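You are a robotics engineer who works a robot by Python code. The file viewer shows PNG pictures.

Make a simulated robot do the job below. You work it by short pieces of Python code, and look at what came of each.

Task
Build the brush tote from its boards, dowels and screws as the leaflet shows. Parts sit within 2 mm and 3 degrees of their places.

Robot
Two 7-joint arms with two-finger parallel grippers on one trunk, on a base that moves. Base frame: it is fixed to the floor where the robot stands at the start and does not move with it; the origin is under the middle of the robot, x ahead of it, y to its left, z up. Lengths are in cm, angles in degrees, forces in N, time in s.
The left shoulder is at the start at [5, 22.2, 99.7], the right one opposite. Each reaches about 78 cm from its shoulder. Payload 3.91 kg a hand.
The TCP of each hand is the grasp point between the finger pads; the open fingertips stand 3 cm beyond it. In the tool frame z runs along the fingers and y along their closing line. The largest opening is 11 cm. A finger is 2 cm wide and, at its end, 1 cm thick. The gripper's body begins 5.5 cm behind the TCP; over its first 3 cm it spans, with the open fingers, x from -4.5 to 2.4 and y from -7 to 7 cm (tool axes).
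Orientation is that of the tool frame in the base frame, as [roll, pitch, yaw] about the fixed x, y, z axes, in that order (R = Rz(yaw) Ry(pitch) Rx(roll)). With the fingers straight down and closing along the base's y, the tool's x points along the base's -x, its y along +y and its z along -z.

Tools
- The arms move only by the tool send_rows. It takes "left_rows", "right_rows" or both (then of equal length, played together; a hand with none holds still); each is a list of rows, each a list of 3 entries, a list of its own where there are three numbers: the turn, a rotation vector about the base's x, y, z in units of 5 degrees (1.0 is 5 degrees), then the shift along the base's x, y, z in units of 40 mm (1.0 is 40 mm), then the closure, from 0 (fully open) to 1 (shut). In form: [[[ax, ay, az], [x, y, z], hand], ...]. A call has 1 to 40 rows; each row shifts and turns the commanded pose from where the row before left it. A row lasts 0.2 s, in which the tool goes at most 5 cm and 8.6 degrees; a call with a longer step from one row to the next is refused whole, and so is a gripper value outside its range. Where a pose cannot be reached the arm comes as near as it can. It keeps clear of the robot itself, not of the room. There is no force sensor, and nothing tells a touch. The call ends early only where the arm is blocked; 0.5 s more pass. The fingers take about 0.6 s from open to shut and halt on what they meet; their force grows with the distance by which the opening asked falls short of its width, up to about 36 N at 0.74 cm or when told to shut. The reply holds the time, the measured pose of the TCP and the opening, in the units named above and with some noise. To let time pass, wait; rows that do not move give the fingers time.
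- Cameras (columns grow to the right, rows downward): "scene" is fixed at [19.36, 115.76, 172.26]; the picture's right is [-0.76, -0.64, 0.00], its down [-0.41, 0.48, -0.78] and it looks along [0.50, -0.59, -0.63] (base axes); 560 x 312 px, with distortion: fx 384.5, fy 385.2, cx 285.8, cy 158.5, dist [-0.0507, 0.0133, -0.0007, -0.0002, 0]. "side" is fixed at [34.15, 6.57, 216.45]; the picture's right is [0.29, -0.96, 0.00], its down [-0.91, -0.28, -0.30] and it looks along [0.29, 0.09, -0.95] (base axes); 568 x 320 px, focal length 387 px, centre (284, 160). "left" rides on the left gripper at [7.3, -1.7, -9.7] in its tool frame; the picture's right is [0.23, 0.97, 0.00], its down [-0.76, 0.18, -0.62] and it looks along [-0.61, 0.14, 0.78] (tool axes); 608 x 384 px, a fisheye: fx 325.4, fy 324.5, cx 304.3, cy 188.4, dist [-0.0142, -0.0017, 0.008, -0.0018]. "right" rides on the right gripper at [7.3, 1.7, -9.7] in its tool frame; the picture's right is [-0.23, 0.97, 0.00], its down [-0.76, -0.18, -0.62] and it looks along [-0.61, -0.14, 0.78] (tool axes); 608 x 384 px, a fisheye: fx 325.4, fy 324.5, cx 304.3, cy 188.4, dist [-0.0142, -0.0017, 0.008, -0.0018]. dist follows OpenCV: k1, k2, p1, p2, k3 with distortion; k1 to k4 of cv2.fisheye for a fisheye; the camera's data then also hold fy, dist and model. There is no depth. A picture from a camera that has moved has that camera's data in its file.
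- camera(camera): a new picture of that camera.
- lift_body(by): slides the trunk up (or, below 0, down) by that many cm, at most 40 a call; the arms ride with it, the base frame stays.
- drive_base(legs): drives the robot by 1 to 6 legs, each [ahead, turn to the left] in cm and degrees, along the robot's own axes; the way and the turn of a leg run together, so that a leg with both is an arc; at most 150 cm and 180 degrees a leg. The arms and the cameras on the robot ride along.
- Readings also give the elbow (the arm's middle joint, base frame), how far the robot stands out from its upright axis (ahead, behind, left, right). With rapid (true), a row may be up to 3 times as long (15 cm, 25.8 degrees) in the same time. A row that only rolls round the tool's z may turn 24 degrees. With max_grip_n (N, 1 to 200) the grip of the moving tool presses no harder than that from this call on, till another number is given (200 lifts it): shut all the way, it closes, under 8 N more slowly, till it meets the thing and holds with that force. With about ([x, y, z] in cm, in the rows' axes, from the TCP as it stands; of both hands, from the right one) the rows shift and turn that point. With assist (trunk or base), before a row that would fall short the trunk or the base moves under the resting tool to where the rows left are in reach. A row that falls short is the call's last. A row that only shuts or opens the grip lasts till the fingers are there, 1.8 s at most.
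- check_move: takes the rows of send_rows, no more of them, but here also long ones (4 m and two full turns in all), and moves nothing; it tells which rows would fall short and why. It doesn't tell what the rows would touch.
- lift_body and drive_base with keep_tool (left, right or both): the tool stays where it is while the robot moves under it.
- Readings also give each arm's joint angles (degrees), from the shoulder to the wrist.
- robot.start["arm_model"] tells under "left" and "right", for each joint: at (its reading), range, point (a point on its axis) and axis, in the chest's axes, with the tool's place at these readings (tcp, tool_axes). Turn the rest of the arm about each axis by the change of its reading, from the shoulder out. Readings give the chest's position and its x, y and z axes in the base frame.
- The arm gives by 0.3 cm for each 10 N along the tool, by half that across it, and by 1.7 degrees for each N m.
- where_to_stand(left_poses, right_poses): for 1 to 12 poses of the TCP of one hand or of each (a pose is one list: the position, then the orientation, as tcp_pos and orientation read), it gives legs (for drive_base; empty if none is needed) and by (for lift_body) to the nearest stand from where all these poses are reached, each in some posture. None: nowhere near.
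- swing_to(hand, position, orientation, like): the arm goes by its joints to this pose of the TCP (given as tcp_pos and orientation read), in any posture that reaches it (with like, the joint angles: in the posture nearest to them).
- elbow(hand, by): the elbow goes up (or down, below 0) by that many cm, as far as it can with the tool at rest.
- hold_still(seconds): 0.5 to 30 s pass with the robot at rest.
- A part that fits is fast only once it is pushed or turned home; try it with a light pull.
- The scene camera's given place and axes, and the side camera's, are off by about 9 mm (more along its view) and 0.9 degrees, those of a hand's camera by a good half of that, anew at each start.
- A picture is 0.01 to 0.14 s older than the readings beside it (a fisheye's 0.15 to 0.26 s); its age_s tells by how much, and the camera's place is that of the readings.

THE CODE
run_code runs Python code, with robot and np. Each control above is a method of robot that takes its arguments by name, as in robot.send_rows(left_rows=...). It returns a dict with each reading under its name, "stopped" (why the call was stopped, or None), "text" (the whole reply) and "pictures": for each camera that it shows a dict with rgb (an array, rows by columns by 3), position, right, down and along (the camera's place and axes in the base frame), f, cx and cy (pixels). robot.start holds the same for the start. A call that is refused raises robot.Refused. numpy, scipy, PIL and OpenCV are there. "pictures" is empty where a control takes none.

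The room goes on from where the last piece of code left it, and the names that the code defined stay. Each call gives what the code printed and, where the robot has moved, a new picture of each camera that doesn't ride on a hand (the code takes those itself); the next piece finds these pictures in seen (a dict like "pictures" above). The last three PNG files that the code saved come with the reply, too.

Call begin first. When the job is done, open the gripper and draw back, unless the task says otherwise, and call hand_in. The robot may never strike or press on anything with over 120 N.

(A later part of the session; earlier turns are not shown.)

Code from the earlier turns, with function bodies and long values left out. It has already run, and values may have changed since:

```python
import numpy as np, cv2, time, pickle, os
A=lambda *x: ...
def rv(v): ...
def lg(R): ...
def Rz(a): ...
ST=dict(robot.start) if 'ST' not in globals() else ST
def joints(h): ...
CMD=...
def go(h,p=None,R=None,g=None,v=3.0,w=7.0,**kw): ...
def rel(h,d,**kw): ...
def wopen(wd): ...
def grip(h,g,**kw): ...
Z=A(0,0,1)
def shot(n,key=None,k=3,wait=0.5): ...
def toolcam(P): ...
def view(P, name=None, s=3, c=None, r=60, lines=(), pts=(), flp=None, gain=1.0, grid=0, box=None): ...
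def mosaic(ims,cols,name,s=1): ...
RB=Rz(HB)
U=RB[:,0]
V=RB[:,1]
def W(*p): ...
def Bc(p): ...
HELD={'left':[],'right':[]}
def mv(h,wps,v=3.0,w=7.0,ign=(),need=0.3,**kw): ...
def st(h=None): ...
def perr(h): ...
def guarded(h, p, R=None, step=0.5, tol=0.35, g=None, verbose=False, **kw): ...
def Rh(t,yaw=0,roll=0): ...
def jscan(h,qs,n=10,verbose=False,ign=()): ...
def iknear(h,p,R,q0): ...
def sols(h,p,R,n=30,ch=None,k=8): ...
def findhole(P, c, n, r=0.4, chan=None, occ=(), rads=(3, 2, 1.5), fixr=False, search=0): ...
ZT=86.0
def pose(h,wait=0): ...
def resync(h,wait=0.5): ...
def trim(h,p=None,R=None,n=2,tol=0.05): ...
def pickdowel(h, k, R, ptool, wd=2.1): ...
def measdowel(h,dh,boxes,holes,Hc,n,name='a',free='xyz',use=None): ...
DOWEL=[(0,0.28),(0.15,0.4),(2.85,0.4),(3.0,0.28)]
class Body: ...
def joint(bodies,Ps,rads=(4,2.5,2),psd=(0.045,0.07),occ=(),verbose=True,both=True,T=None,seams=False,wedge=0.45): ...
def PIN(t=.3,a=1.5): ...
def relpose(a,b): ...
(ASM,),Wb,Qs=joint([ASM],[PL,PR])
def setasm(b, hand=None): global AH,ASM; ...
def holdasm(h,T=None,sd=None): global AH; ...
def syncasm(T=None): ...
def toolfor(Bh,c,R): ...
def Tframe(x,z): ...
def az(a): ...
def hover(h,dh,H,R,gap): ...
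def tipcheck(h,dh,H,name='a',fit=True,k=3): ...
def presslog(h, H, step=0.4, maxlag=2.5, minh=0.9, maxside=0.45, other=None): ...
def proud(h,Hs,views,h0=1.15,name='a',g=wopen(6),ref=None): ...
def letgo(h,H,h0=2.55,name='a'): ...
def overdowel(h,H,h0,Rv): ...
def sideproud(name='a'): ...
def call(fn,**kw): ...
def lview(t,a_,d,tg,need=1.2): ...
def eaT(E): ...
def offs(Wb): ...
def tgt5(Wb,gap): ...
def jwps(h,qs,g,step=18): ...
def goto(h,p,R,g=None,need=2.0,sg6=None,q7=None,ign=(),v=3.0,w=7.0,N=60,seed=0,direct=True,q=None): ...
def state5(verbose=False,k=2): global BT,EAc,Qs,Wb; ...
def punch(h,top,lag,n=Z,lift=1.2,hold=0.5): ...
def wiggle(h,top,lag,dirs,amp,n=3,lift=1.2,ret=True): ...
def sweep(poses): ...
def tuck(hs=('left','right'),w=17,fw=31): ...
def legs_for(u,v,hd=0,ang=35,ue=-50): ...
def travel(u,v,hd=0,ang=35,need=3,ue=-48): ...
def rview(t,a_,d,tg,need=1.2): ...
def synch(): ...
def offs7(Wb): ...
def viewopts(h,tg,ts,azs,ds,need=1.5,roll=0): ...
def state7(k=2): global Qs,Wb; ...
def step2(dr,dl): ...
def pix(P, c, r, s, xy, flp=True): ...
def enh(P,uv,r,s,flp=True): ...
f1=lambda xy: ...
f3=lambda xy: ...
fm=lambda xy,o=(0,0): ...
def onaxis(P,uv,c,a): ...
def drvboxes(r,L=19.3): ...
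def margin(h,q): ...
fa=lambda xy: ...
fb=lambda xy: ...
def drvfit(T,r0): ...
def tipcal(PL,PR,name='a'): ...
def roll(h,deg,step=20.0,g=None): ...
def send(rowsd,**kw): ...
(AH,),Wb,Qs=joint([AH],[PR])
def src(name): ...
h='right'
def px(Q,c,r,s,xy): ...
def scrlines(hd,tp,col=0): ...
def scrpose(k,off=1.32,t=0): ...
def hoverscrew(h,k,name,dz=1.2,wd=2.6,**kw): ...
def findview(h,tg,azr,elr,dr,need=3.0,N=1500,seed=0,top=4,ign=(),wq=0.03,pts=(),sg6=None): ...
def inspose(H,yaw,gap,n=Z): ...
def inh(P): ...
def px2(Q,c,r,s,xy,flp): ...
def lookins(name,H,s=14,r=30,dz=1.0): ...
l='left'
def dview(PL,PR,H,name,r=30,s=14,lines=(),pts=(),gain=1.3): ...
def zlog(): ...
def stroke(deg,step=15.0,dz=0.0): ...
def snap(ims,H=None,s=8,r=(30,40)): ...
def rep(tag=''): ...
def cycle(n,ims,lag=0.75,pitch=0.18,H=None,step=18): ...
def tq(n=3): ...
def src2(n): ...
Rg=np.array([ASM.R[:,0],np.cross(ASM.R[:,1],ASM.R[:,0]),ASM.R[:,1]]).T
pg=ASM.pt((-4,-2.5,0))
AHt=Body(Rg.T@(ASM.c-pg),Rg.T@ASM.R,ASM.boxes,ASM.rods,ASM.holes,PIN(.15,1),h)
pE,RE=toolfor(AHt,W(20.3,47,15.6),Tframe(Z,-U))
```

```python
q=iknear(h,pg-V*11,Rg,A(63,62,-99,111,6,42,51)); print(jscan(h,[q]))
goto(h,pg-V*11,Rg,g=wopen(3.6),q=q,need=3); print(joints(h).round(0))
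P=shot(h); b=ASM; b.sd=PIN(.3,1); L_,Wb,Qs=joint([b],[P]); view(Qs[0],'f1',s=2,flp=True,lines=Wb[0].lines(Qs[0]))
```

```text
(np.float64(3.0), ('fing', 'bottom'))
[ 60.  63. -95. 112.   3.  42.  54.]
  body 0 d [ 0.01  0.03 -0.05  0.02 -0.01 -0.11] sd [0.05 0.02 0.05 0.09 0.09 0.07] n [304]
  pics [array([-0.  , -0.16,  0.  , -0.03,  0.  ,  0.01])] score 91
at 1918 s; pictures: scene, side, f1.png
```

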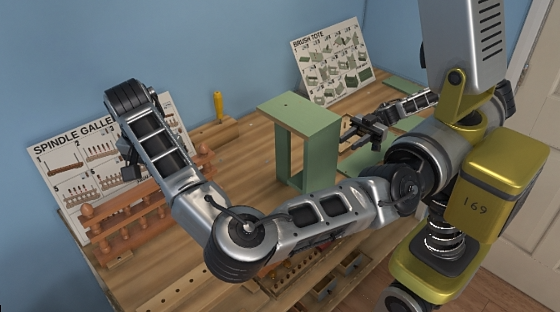

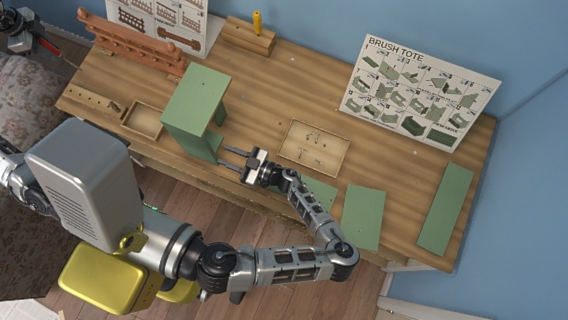

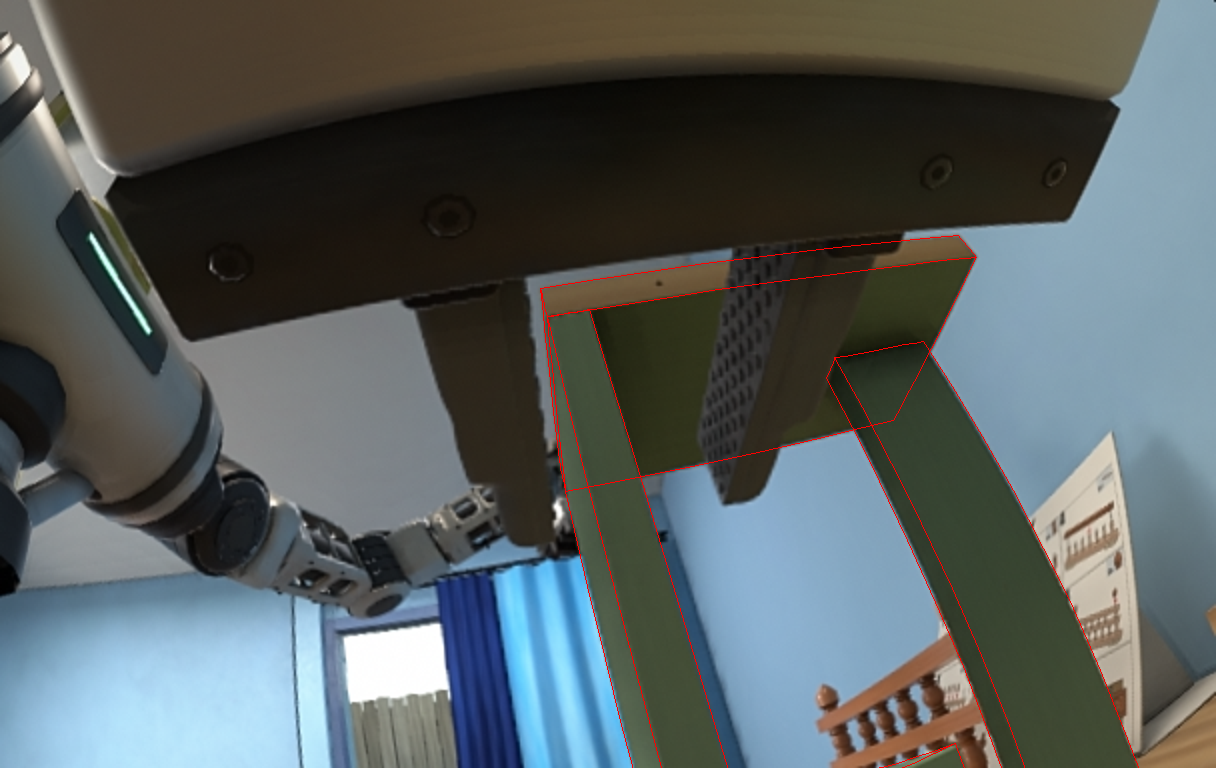

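```python
mv(h,[(pg-V*7.5,Rg,None)],v=1.5); trim(h,pg-V*7.5,Rg,n=1); mv(h,[(pg,Rg,None)],v=1); trim(h,pg,Rg,n=1)
e0=perr(h); grip(h,wopen(2.2)); grip(h,1.0,max_grip_n=12); grip(h,1.0,max_grip_n=200); print(ST['right_grip_width'],(perr(h)-e0)@RB)
T=pose(h,0.5); holdasm(h,T); AH.c[1]=0; syncasm(T); print(AH.c)
P0=shot(h,wait=0); rel(h,Z*2,v=0.6); P1=shot(h); syncasm(P1['tool'])
mosaic([view(toolcam(Q),None,1.5,flp=True,lines=AH.lines(toolcam(Q))) for Q in (P0,P1)],2,'f2'); st(h)
```

```text
near: fing/bottom 1.1@0
  near: fing/bottom 1.0@0, body/bottom 1.5@0
1.61 [-0.03  0.02 -0.01]
[4.1 0.  2.5]
right B [ 3.72 44.45 20.12] w 1.61 q [ 62.  46. -94. 114.   6.  23.  54.] el [-7. -0. 28.] err [ 0.05 -0.07  0.02] [-0.1  0.3  0.1]
at 1928 s; pictures: scene, side, f2.png
```

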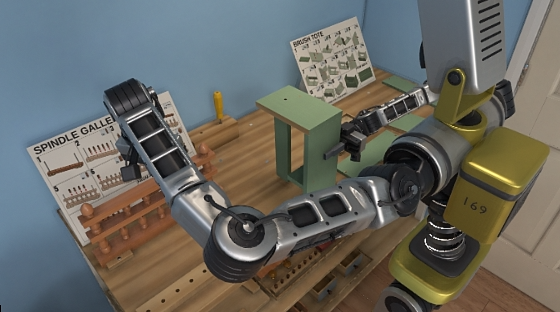

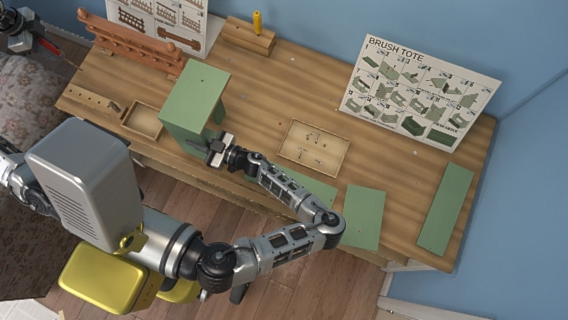

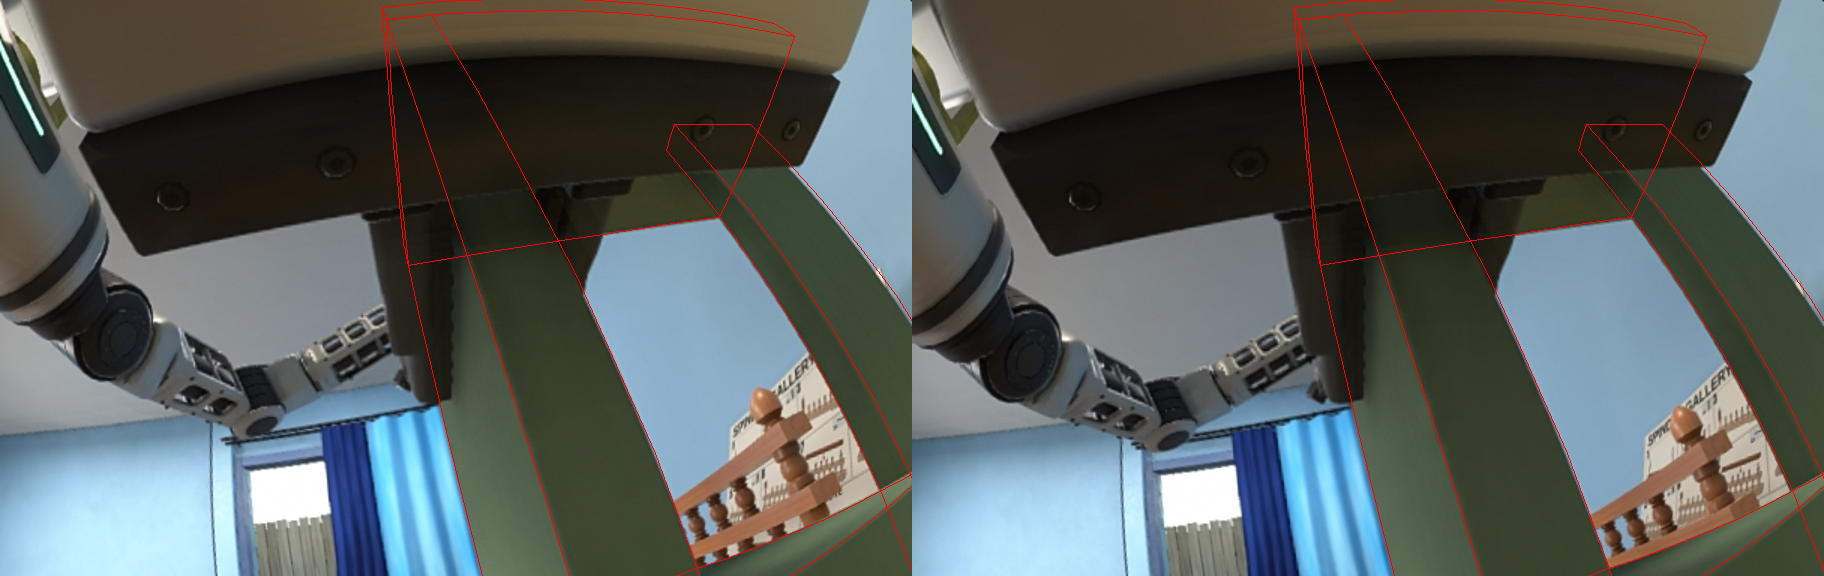

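```python
R0=Tframe(-Z,U); wps=[]
for (u,w_,a) in((5,17.5,0),(10,19.5,-45),(15,19.5,-90),(18.5,19.5,-135),(20.3,18.5,-180)):
    wps.append(toolfor(AH,W(u,47,w_),rv(V*a)@R0)+(None,))
mv(h,wps,v=2,w=4.5,need=1.5); P=shot(h); syncasm(P['tool']); st(h)
b=AH; b.sd=PIN(.15,1); L_,Wb,Qs=joint([b],[P]); view(Qs[0],'f3',s=2,flp=False,lines=Wb[0].lines(Qs[0])); print(Bc(Wb[0].c),(RB.T@Wb[0].R).round(3))
```

```text
right B [20.36 44.46 14.3 ] w 1.61 q [ 44.  18. -52.  61. -43.  59. -97.] el [-5. 12. 19.] err [ 0.06 -0.05 -0.09] [-0.   0.1 -0.2]
  body 0 d [-0.02  0.    0.05 -0.04  0.13 -0.25] sd [0.01 0.01 0.01 0.03 0.06 0.07] n [178]
  pics [array([ 0.,  0.,  0.,  0., -0., -0.])] score 53
[20.46 47.05 18.5 ] [[-0.    0.01 -1.  ]
 [-0.    1.    0.01]
 [ 1.    0.   -0.  ]]
at 1938 s; pictures: scene, side, f3.png
```

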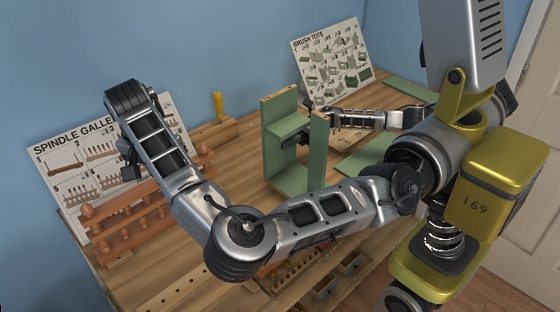

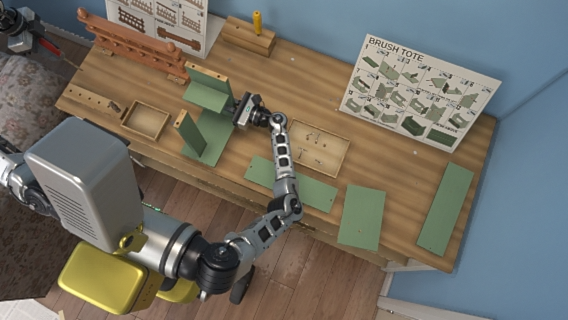

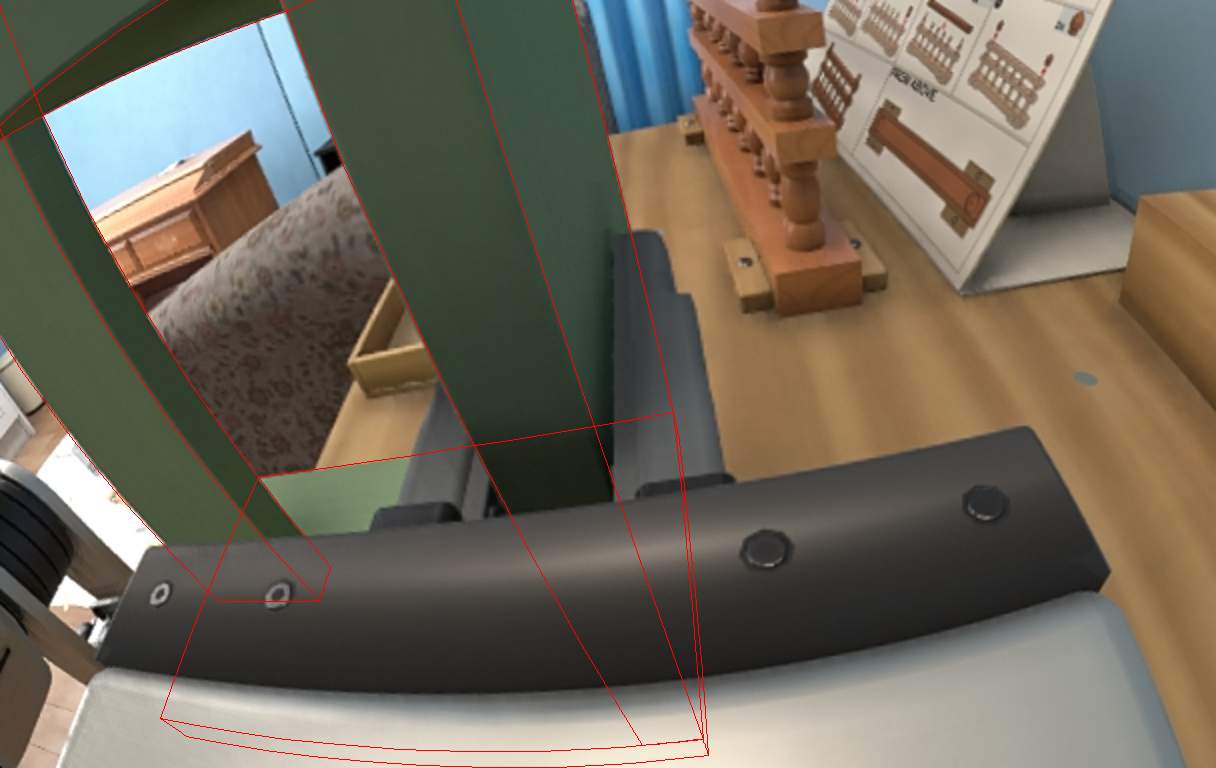

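```python
AH=L_[0]; syncasm(P['tool'])
def settote(ct,Rt,wd=3.6,extra=0.3):
    pF,RF=toolfor(AH,ct,Rt); mv(h,[(pF+Z*0.6,RF,None)],v=1.0,need=0.2); trim(h,pF+Z*0.6,RF,n=1)
    ok=guarded(h,pF-Z*extra,RF,step=0.18,tol=0.14,verbose=True)
    p,R=pose(h,0.5); go(h,p,R,v=0.5); T=pose(h,0.5); syncasm(T); print(ok,Bc(ASM.c),lg(ASM.R@Rt.T))
    w0=ST[h+'_grip_width']; grip(h,wopen(w0+0.35)); grip(h,wopen(w0+1)); grip(h,wopen(wd)); HELD[h]=[]
    c=ASM.c.copy(); c[2]=ct[2]; dR=lg(ASM.R@Rt.T); setasm(Body(c,Rz(dR[2])@Rt,ASM.boxes,ASM.rods,ASM.holes,PIN(.3,1)))
settote(W(20.3,47,15.6),Tframe(Z,-U))
mv(h,[(CMD[h][0]-V*9+Z*1,CMD[h][1],None)],v=1.5); st(h)
```

```text
near: held:endA/table 0.6@0
  lag [-0.21, -0.13, -0.25, -0.06, 0.12]
True [20.41 46.77 16.  ] [-0.01 -0.03  0.29]
  near: fing/bottom 0.9@0
right B [20.39 35.16 12.5 ] w 3.6 q [  42.   26.  -48.   58.  -40.   71. -100.] el [-6.  8. 19.] err [ 0.07 -0.18 -0.16] [-0.1 -0.1  0.5]
at 1950 s; pictures: scene, side
```

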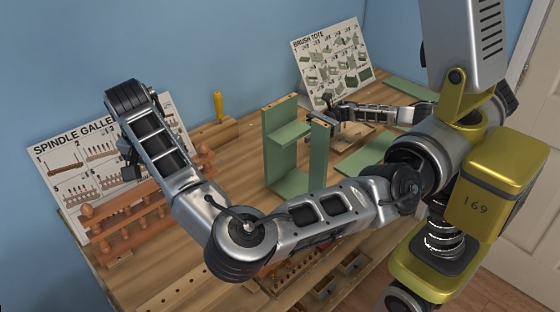

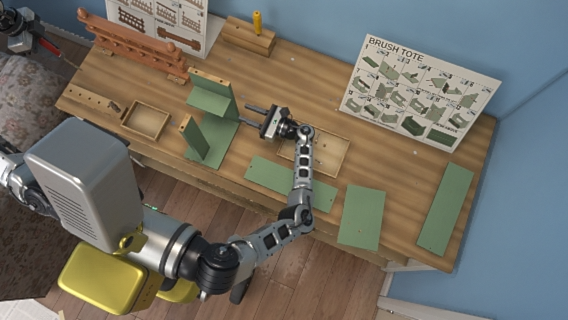

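```python
Rv=Rh(0,-90); pv=ASM.pt((14,0,15.5))+Z*8
mv(h,[(W(14,30,24),Rh(70,90,180),wopen(8)),(W(8,36,38),Rh(25,90,180),None),(pv-V*2,Rv,None)],need=2.5); st(h)
P=shot(h); b=ASM; b.sd=PIN(.4,1.5); L_,Wb,Qs=joint([b],[P],rads=(6,4,2.5,2)); view(Qs[0],'f4',s=2,flp=False,lines=Wb[0].lines(Qs[0])); print(Bc(Wb[0].c),(RB.T@Wb[0].R).round(3))
```

```text
right B [ 4.84 44.5  37.56] w 8.0 q [112.   9. -80.  92. -67. 102.  -3.] el [ 2. 17. 50.] err [-0.07 -0.19 -0.04] [-0.3  0.1 -0.3]
  body 0 d [ 0.16 -0.02 -0.18  0.16  0.24  0.46] sd [0.05 0.02 0.05 0.07 0.1  0.07] n [270]
  pics [array([-0.  ,  0.09,  0.  ,  0.05, -0.  , -0.04])] score 89
[20.57 46.77 15.42] [[ 0.   -0.01 -1.  ]
 [-0.    1.   -0.01]
 [ 1.    0.    0.  ]]
at 1954 s; pictures: scene, side, f4.png
```

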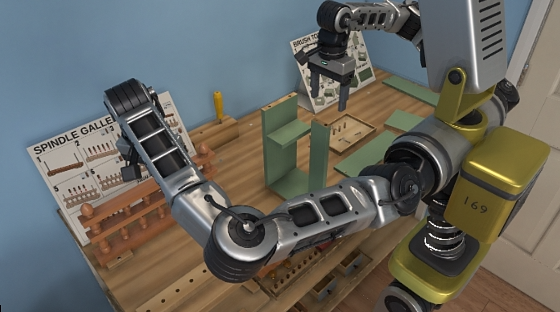

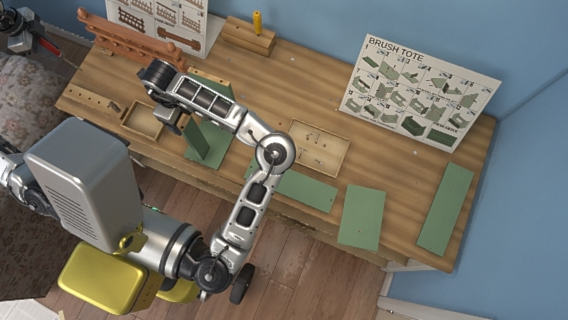

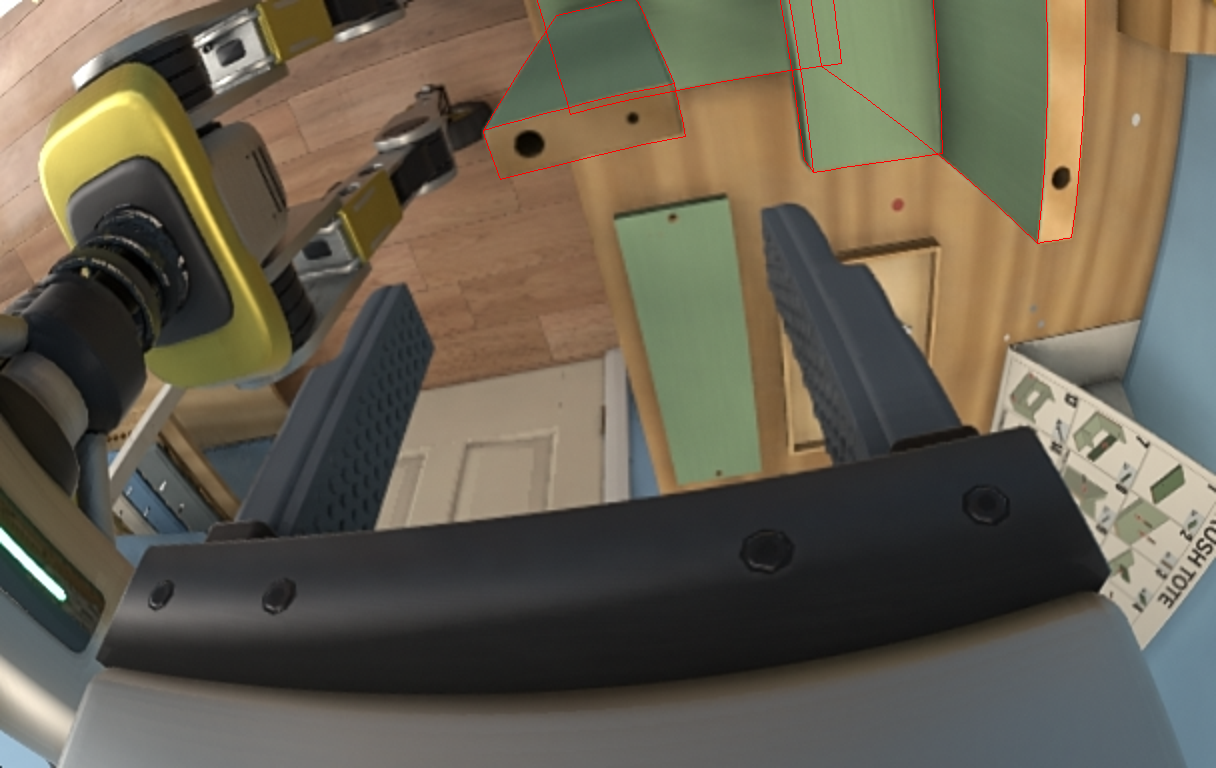

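```python
c=Wb[0].c.copy(); c[2]=ZT+15.6; yw=lg(Wb[0].R@Tframe(Z,-U).T)[2]; Rt0=Rz(yw)@Tframe(Z,-U)
setasm(Body(c-U*0.05,Rt0,ASM.boxes,ASM.rods,ASM.holes,PIN(.3,1)))
Rv=Rh(0,-90+yw); pg=ASM.pt((10.6,0,15.5))
mv(h,[(pg+Z*7.5,Rv,wopen(7.5)),(pg,Rv,None)],v=1.5); trim(h,pg,Rv,n=1)
e0=perr(h); grip(h,wopen(6.1)); grip(h,1.0,max_grip_n=12); grip(h,1.0,max_grip_n=200); print(ST['right_grip_width'],(perr(h)-e0)@RB)
T=pose(h,0.5); holdasm(h,T); print(AH.loc(A(0,0,0)))
P0=shot(h,wait=0); rel(h,Z*1.5,v=0.5); P1=shot(h); syncasm(P1['tool']); st(h)
b=AH; b.sd=PIN(.15,1); L_,Wb,Qs=joint([b],[P1])
mosaic([view(toolcam(Q),None,1.5,flp=False,lines=AH.lines(toolcam(Q))) for Q in (P0,P1)],2,'f5')
```

```text
near: fing/handle 1.0@1
5.5 [ 0.01 -0.08 -0.1 ]
[10.51 -0.05 15.39]
right B [ 4.97 46.52 27.6 ] w 5.5 q [103.   7. -88.  97. -77.  92.  -1.] el [ 3. 18. 45.] err [-0.05 -0.05 -0.1 ] [0.1 0.1 0.2]
  body 0 d [-0.2   0.04  0.15  0.16  0.28 -0.1 ] sd [0.02 0.01 0.02 0.06 0.04 0.07] n [227]
  pics [array([ 0.,  0.,  0.,  0., -0., -0.])] score 74
at 1961 s; pictures: scene, side, f5.png
```

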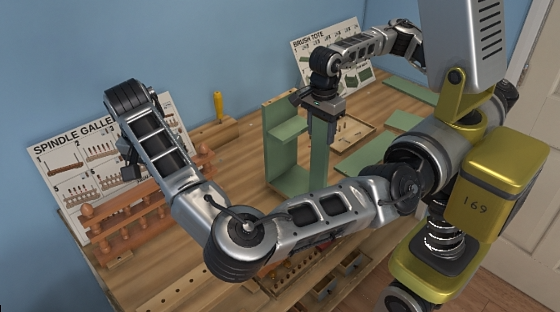

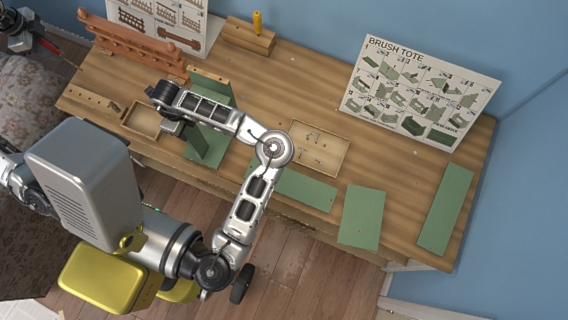

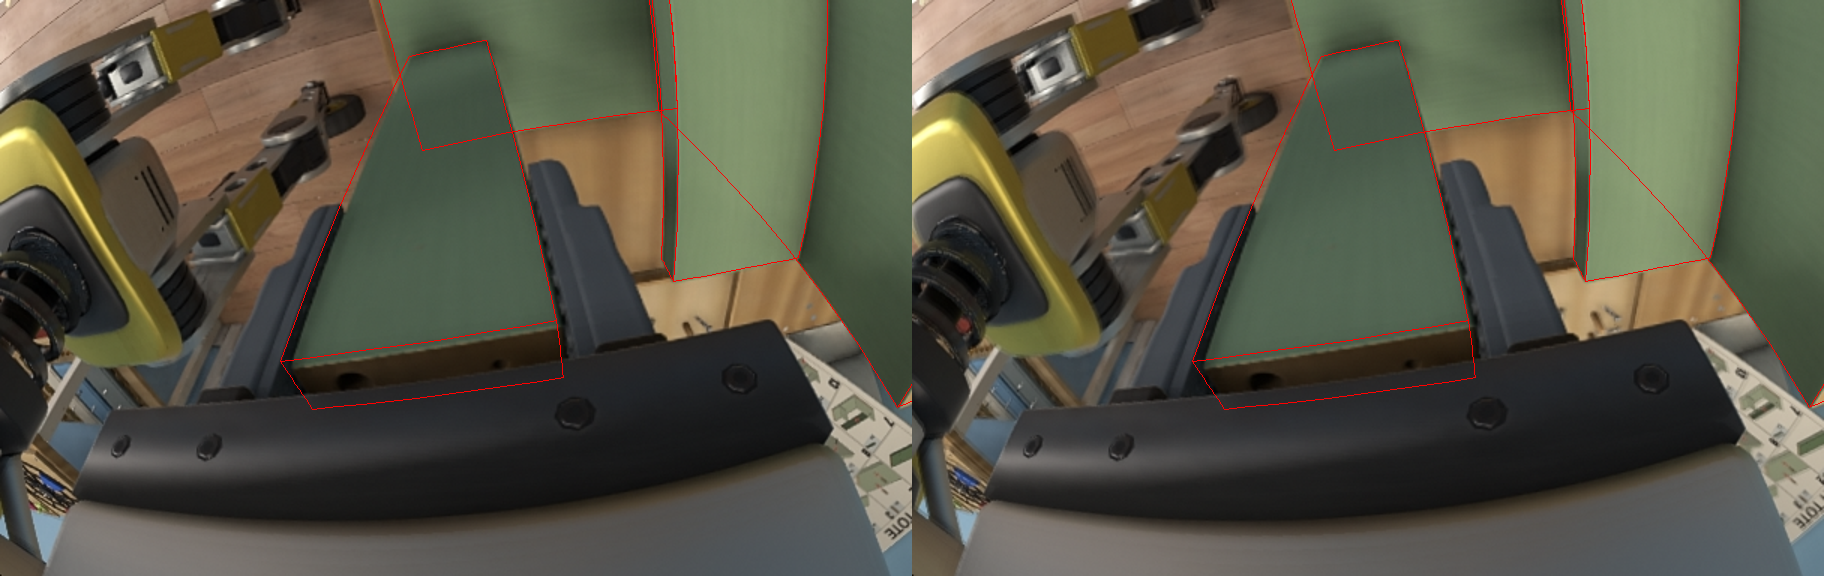

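```python
AH=L_[0]; syncasm(P1['tool'])
Rt=Tframe(Z,-V); ct=W(7.6,51.5,15.6)
wps=[toolfor(AH,W(20.3,47,18),Rt0)+(None,),toolfor(AH,W(16,51,18),Rz(-45)@Rt)+(None,),toolfor(AH,ct+Z*2.2,Rt)+(None,)]
mv(h,wps,v=2,w=4,need=0.8); resync(h)
def settote(ct,Rt,wd=3.6,extra=0.6):
    pF,RF=toolfor(AH,ct,Rt); mv(h,[(pF+Z*0.6,RF,None)],v=1.0,need=0.2); trim(h,pF+Z*0.6,RF,n=2)
    ok=guarded(h,pF-Z*extra,RF,step=0.2,tol=0.17,verbose=True)
    T=pose(h,0.5); syncasm(T); print(ok,Bc(ASM.c),lg(ASM.R@Rt.T))
    w0=ST[h+'_grip_width']; grip(h,wopen(w0+0.35)); grip(h,wopen(w0+1)); grip(h,wopen(wd)); HELD[h]=[]
    c=ASM.c.copy(); c[2]=ct[2]; dR=lg(ASM.R@Rt.T); setasm(Body(c,Rz(dR[2])@Rt,ASM.boxes,ASM.rods,ASM.holes,PIN(.3,1)))
settote(ct,Rt,wd=7.5)
mv(h,[(CMD[h][0]+Z*9,CMD[h][1],None)],v=2); st(h)
```

```text
near: held:endA/table 0.6@0, held:endA/sideA 1.9@0
  contact: step 5/6 lag [0.02, -0.03, -0.11, 0.03, 0.22]
False [ 7.67 51.51 15.56] [ 0.16  0.04 -0.28]
  near: fing/handle 1.0@0
right B [ 7.34 35.87 34.81] w 7.49 q [ 108.   25.  -82.  101.  -70.  102. -100.] el [ 0.  9. 47.] err [-0.03 -0.17 -0.01] [ 0.1 -0.1 -0.3]
at 1978 s; pictures: scene, side
```

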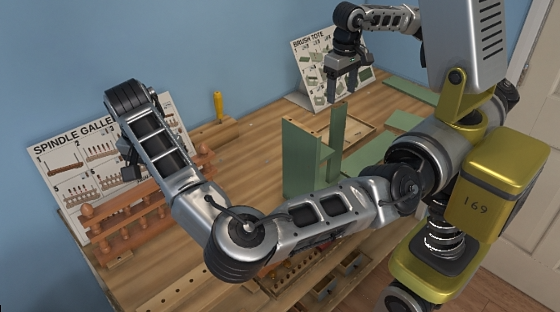

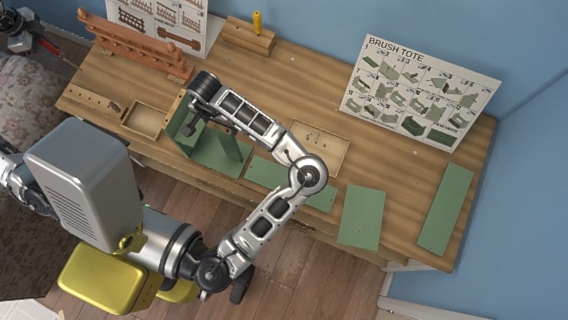

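```python
for n in 'hover tipcheck letgo overdowel presslog proud correct findhole Rtilt'.split(): print(src2(n))
print(DOWEL)
```

```text
lib23.py: def hover(h,dh,H,R,gap):
    return A(H)+A(0,0,gap)-R@dh.at(3)

lib23.py: def tipcheck(h,dh,H,name='a',fit=True,k=3):
    P=shot(h,k=k); dw=dh.tf(*P['tool']); Q=regasm(P,[Box(dw.at(1.5),dw.basis(),(0.95,0.95,3.1))])
    if fit:
        T=toolcam(P); d2=fitrod(dh,[T],'xy',rads=(2.5,1.5),thr=1.5,pivot=3,prior=(0.1,3),srange=(2.2,3),verbose=False); print('  in hand shift',(d2.c-dh.c).round(2)); dh=d2
    dw=dh.tf(*Q['tool']); e=dw.at(3)-H; print('  tip-hole',(e@RB).round(2),'tilt',(np.cross(dw.a,-Z)*57.3@RB).round(1))
    im=view(Q,name,8,c=dw.at(3),r=50,lines=[dw.line(Q),(circ(H,Z,.405),1)],flp=Q['down'][2]>0,gain=1.3)
    return dh,e,im

lib26.py: def letgo(h,H,h0=2.55,name='a'):
    rel(h,(0,0,0.1),v=0.5); grip(h,wopen(2.6)); rel(h,(0,0,3.0),v=1.0)
    P=shot(h); Q=regasm(P,[Box(H+Z*1.4,np.eye(3),(1,1,2.9))]); d=fitrod(Rod(H+Z*h0,-Z,DOWEL),[Q],'zab',rads=(3,2,1.5),occ=ASM.wb(),pivot=h0,prior=(0.3,3),thr=1.5); print('top',((d.c-H)@RB).round(2))
    view(Q,name,8,c=H+Z*1.5,r=50,lines=[d.line(Q),(circ(H,Z,.405),1)],flp=Q['down'][2]>0,gain=1.3)
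    if np.linalg.norm((d.c-H)[:2])>0.25 or abs((d.c-H)[2]-h0)>0.35: raise Halt('dowel off')
    return (d.c-H)[2]

lib26.py: def overdowel(h,H,h0,Rv):
    mv(h,[(H+Z*(h0+3+1.2),Rv,None),(None,None,1.0)]); trim(h,H+Z*(h0+3+0.35),Rv); st(h)
    P=shot(h); Q=regasm(P,[Box(H+Z*1.4,np.eye(3),(1,1,2.9))]); e=Q['tool'][0]-H; print((e@RB).round(2)); rel(h,np.r_[-e[:2],0],v=0.5)

lib24.py: def presslog(h,H,step=0.4,maxlag=2.5,minh=0.9,maxside=0.45,other=None,stall=True):
    # shut fingertips above a point H: press down in steps; height of the tips over H, lag and side drift are logged
    q0,R0=pose(h,0.5); off=q0-CMD[h][0]; log=[]
    while True:
        rel(h,-Z*step,v=0.5); q,R=pose(h,0.5); e=q-CMD[h][0]-off; hgt=(q+R@A(0,0,3)-H)[2]; s=''
        if other: s=' other %s'%(((pose(other)[0]-CMD[other][0])@RB).round(2))
        print('   tip %.2f lag %.2f side %s turn %s'%(hgt,e[2],(e@RB)[:2].round(2),(lg(R@R0.T)@RB).round(1))+s); log.append((hgt,e[2]))
        if e[2]>maxlag-step*0.7 or hgt<minh or np.linalg.norm(e[:2])>maxside or len(log)>30: break
        if stall and len(log)>3 and log[-3][0]-hgt<0.07 and e[2]>0.9: break
    rel(h,Z*(max(e[2],0)+1.0),v=0.8); return log

lib25.py: def proud(h,Hs,views,h0=1.15,name='a',g=wopen(6),ref=None):
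    Ps=[]; Hc=np.mean(Hs,0) if ref is None else ref
    for t,yw,d,up in views:
        mv(h,[(Hc+A(0,0,up)+az(yw)*d,Rh(t,yw,0),g)]); Ps.append(shot(h))
    occ=[Box(H+Z*h0/2,np.eye(3),(1,1,h0+.3)) for H in Hs]
    (B,),Wb,Qs=joint([Body(ASM.c,ASM.R,ASM.boxes,[],[],ASM.sd)],Ps,occ=occ); ims=[]; L=[]
    for H in Hs:
        Hn=B.pt(ASM.loc(H)); d=fitrod(Rod(Hn+Z*h0,-Z,DOWEL),Qs,'z',rads=(3,2,1.5),occ=B.wb(),prior=(0.3,3),thr=1.5,srange=(0,0.5),verbose=False); print('  proud %.2f'%(d.c-Hn)[2]); L.append(d.c-Hn)
        ims+=[view(Q,None,7,c=Hn+Z*0.6,r=40,lines=[d.line(Q),(circ(Hn,Z,.405),1)],flp=Q['down'][2]>0,gain=1.3) for Q in Qs]
    mosaic(ims,len(Ps),name); return Body(B.c,B.R,ASM.boxes,ASM.rods,ASM.holes,ASM.sd)

lib21.py: def correct(h,cur,ct,Rt,v=0.6):
    dR=Rt@cur.R.T; p,R=CMD[h]; go(h,ct+dR@(p-cur.c),dR@R,v=v,w=2)

lib13.py: def findhole(P,c,n,r=0.4,chan=None,occ=(),rads=(3,2,1.5),fixr=False,search=0):
    # centre of a round hole in the plane through c with normal n, from one picture
    c=A(c); n=unit(n); a=unit(np.cross(n,[1,0,0] if abs(n[0])<.9 else [0,1,0])); b=np.cross(n,a)
    if search: c=onplane(P,blob(P,proj(P,c)[0],search,'dark'),n=n,P0=c)[0]
    for rad in rads:
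        m=circ_meas(P,c,n,r,rad,occ=occ,chan=chan)
        if len(m)<8: return None
        s=least_squares(lambda x:np.r_[((proj(P,c+a*x[0]+b*x[1]+m[:,:3]*(r+x[2]))-m[:,3:5])*m[:,5:7]).sum(1),x[2]*(300 if fixr else 5)],np.zeros(3),loss='soft_l1',f_scale=0.3)
        c=c+a*s.x[0]+b*s.x[1]; r=r+s.x[2]
    return c,r,len(m),float(np.median(np.abs(s.fun)))

lib9.py: def Rtilt(t,yaw=0): return Rz(HB+yaw)@Ry(-t)@rpy2R([180,0,180])

[(0, 0.28), (0.15, 0.4), (2.85, 0.4), (3.0, 0.28)]
at 1978 s; pictures: none, as the robot has not moved
```

```python
X_=A(1,0,0)
HL={'far':A(14,-4.01,0),'near':A(14,4.01,0),'hdl':A(14,0,17.0)}
ASM.holes=[(c,X_,0.405) for c in HL.values()]
print({k:Bc(ASM.pt(c)) for k,c in HL.items()})
mv(h,[(W(5,43,38),Rh(8,20,0),wopen(9))]); P=shot(h)
b=ASM; b.sd=PIN(.3,1); L_,Wb,Qs=joint([b],[P],rads=(5,3,2)); view(Qs[0],'f6',s=2,flp=True,lines=Wb[0].lines(Qs[0])); print(Bc(Wb[0].c),(RB.T@Wb[0].R).round(3))
Q=Qs[0]
for k,c in HL.items():
    r=findhole(Q,Wb[0].pt(c),Z,0.4)
    if r: print(k,Wb[0].loc(r[0]),r[1:])
```

```text
{'far': array([11.68, 51.49, 29.6 ]), 'near': array([ 3.66, 51.53, 29.6 ]), 'hdl': array([ 7.59, 34.51, 29.6 ])}
  body 0 d [-0.02  0.   -0.07 -0.06  0.05 -0.23] sd [0.05 0.02 0.05 0.07 0.08 0.07] n [419]
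  pics [array([ 0.  , -0.02,  0.  , -0.  , -0.  ,  0.05])] score 153
[ 7.65 51.51 15.53] [[ 0.   -1.   -0.01]
 [ 0.    0.01 -1.  ]
 [ 1.    0.    0.  ]]
far [14.   -4.02  0.02] (np.float64(0.4175746815079696), 23, 0.0921431858786128)
near [14.    4.02 -0.01] (np.float64(0.41871714717017056), 28, 0.08249073185039339)
hdl [14.    0.01 17.01] (np.float64(0.41868682149142056), 28, 0.09542615377804657)
at 1980 s; pictures: scene, side, f6.png
```

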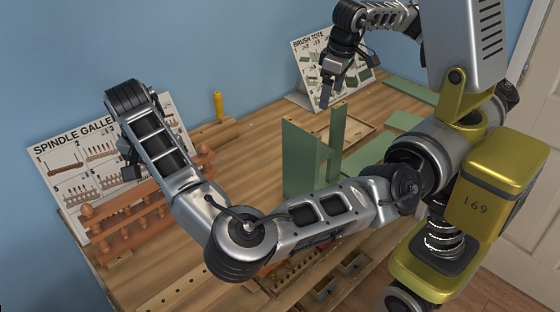

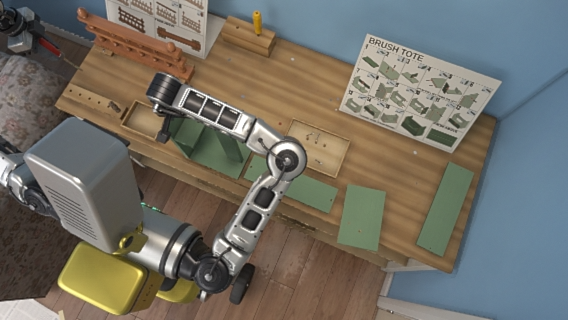

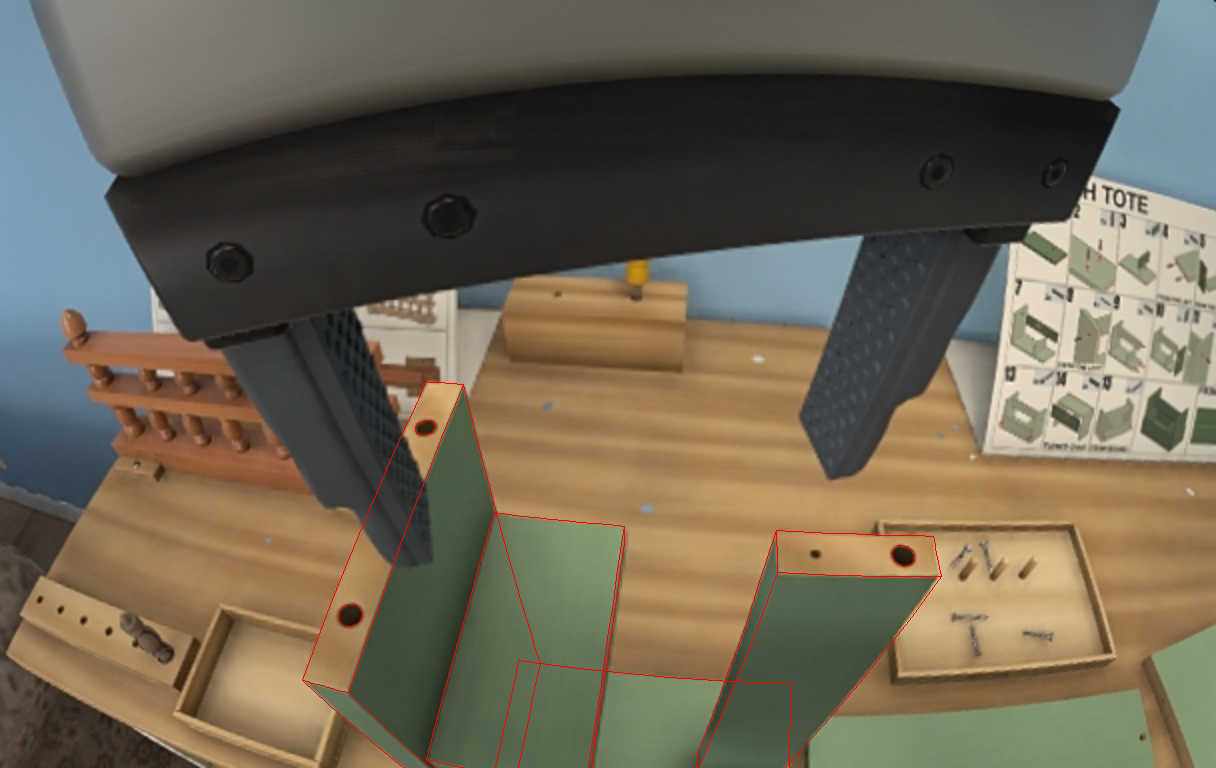

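```python
def adopt(B,wz=None,Rn=None):
    c=B.c.copy(); R=B.R
    if wz is not None: c[2]=ZT+wz
    if Rn is not None: R=Rz(lg(B.R@Rn.T)[2])@Rn
    setasm(Body(c,R,ASM.boxes,ASM.rods,ASM.holes,PIN(.3,1)))
adopt(Wb[0],15.6,Tframe(Z,-V))
Rp=Rh(10,0,0)
mv(h,[(W(14,22,38),Rp,wopen(3)),(W(22,16,14),Rp,None)],need=3); st(h)
dh=pickdowel(h,'L2',Rp,(-0.13,0,1.6)); print(dh)
import shutil; shutil.copy('a.png','f7.png')
```

```text
right B [22.06 15.9  13.95] w 3.03 q [  86.   47.  -94.   87.  -99.   75. -139.] el [-5. -1. 37.] err [ 0.06 -0.1  -0.05] [ 0.3  0.1 -0.1]
seen off [0.04 0.09 0.  ]
w 0.67
Rod(c=[-0.24  0.    1.58], a=[ 0.17 -0.    0.98])
at 1994 s; pictures: scene, side, a.png, f7.png
```

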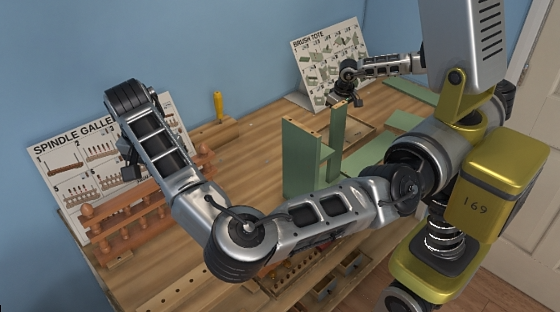

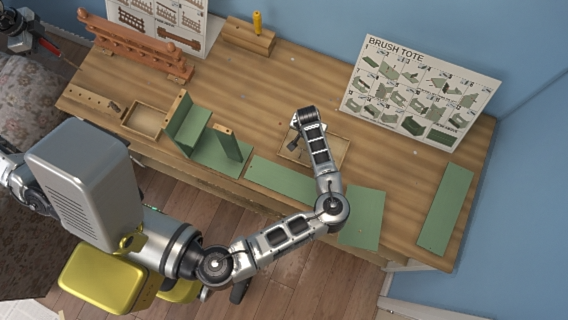

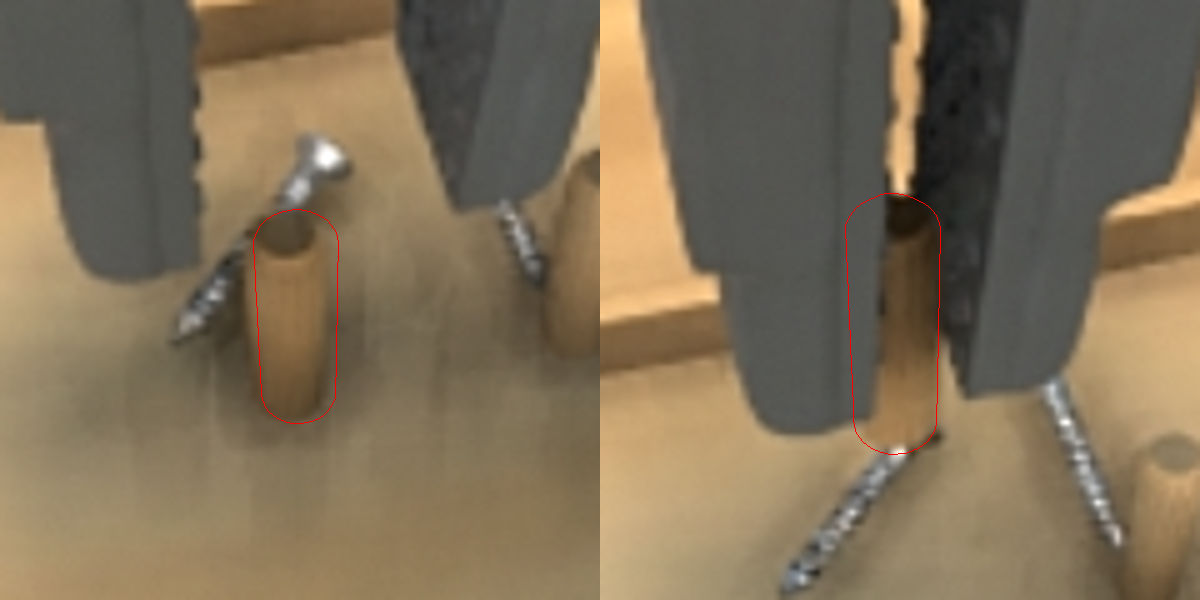

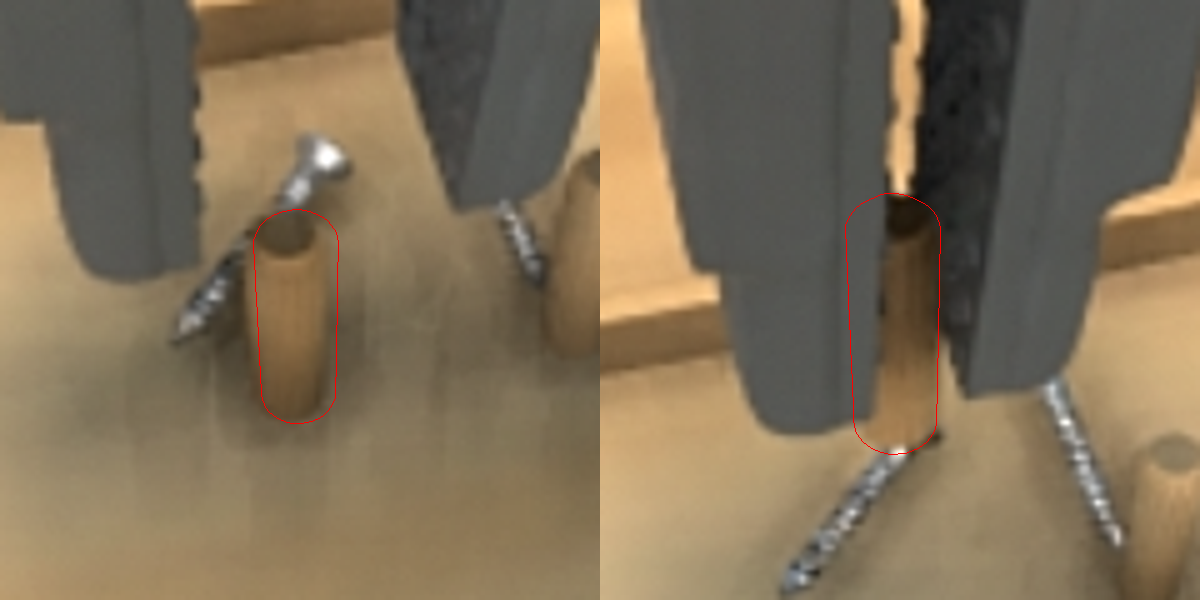

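```python
H=ASM.pt(HL['far']); Ri=Rh(10,35,0); ph=hover(h,dh,H,Ri,1.0)
mv(h,[(W(20,18,30),Rp,None),(W(14,30,39),Rh(10,15,0),None),(ph+Z*3,Ri,None),(ph,Ri,None,1.0)],need=1.5); st(h)
vs=findview('left',H+Z*0.8,(-75,-40),(12,35),(13,25),pts=[H+Z*0.1],need=5,N=5000)
```

```text
right B [11.19 51.07 35.04] w 0.67 q [ 108.   -0.  -82.   78.  -81.   94. -134.] el [ 2. 22. 48.] err [-0.03 -0.12 -0.08] [-0.1 -0.4 -0.4]
  cost 27.6 [15.4 60.4 33.1] z [ 0.69 -0.7   0.2 ] q [ 113.   75. -135.  124.   88.   34.  149.] az,el,d [-73.  28.  17.] cl 5.2
  cost 28.0 [15.5 60.1 34.6] z [ 0.67 -0.71  0.22] q [ 115.   74. -135.  124.   87.   34.  151.] az,el,d [-73.  32.  18.] cl 5.1
  cost 28.0 [14.6 62.2 32.3] z [ 0.65 -0.68  0.35] q [ 107.   74. -137.  120.   80.   49.  147.] az,el,d [-70.  18.  18.] cl 6.1
  cost 28.9 [ 0.2 63.2 36.9] z [ 0.13 -0.27 -0.95] q [ 147.   70. -115.  128.  -55.   84.   91.] az,el,d [-70.  34.  25.] cl 5.7
at 1999 s; pictures: scene, side
```

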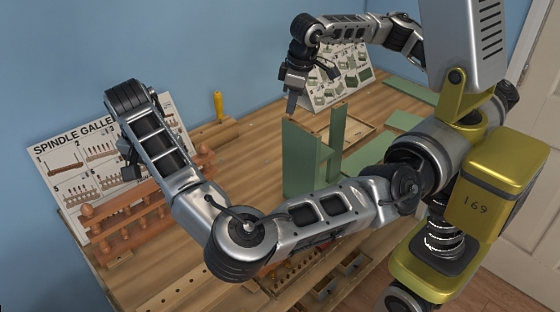

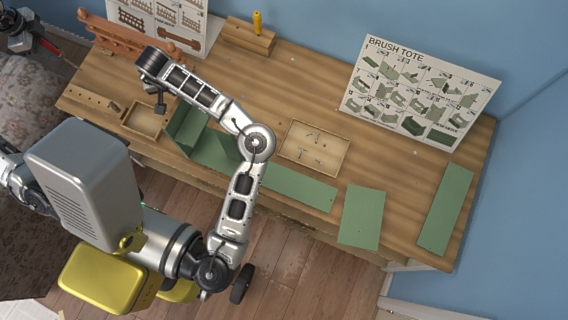

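```python
s_=src('findview').split(': ',1)[1].replace('if len(out)>=12: break','if len(out)>=M: break').replace('sg6=None):','sg6=None,M=12):')
open('lib35.py','w').write(s_); exec(s_)
vs=findview('left',H+Z*0.8,(-125,-50),(8,32),(14,25),pts=[H+Z*0.1],need=6,N=6000,M=80,wq=0.03,top=6); print(joints(l).round(0))
```

```text
cost 26.5 [22.2 56.3 35.6] z [-0.16 -0.86 -0.48] q [ 107.   39. -110.   62.  -13.   80.   95.] az,el,d [-125.    8.   20.] cl 6.2
  cost 26.7 [23.6 59.2 34.1] z [-0.12 -0.72 -0.69] q [ 111.   36. -115.   58.  -23.   83.  125.] az,el,d [-115.   15.   21.] cl 7.5
  cost 27.8 [21.  62.3 31.7] z [ 0.   -0.58 -0.82] q [ 118.   46. -118.   77.  -37.   73.  114.] az,el,d [-108.   10.   23.] cl 6.3
  cost 28.7 [10.4 65.8 29.2] z [ 0.56 -0.59 -0.58] q [ 139.   90. -135.  129.  -78.   39.   -4.] az,el,d [-86.  28.  20.] cl 6.3
  cost 28.7 [17.6 66.  33.7] z [-0.13 -0.45 -0.88] q [ 124.   46. -122.   76.  -39.   86.  155.] az,el,d [-92.  23.  25.] cl 7.3
  cost 29.2 [14.7 66.8 32.7] z [-0.33 -0.37 -0.87] q [ 123.   44. -124.   75.  -37.   97.  159.] az,el,d [-89.  24.  25.] cl 6.6
[ 144.   78. -123.   85.  -72.  104.  128.]
at 1999 s; pictures: none, as the robot has not moved
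```

```python
x=vs[1]; goto(l,x[1],x[2],need=4,v=2.5); st(l); LV=(x[1],x[2])
def holesw(): return [(ASM.pt(c),ASM.R@n,r) for c,n,r in ASM.holes]
dn,d2=measdowel(h,dh,ASM.wb(),holesw(),H,Z,name='f8')
```

```text
left B [23.55 59.31 34.08] w 2.68 q [ 110.   37. -110.   58.  -27.   84.  127.] el [-2. 80. 46.] err [-0.04  0.11  0.01] [ 0.1 -0.2  0.1]
  reg right [ 0.06  0.08 -0.09] [ 0.04 -0.08  0.09] [49, 33, 0, 0] [18, 0, 0] 0.1
  reg left [-0.07 -0.02 -0.05] [0.03 0.08 0.1 ] [55, 9, 0, 55] [15, 0, 24] 0.25
Rod(c=[ 71.79  49.29 119.4 ], a=[ 0.01 -0.   -1.  ]) n [0, 29] med 0.10 
in hand Rod(c=[ 0.55 -0.4   1.59], a=[ 0.17 -0.    0.98]) tip-hole [-0.41 -0.78  0.8 ] tilt [0.1 0.4 0. ]
at 2003 s; pictures: scene, side, f8.png
```

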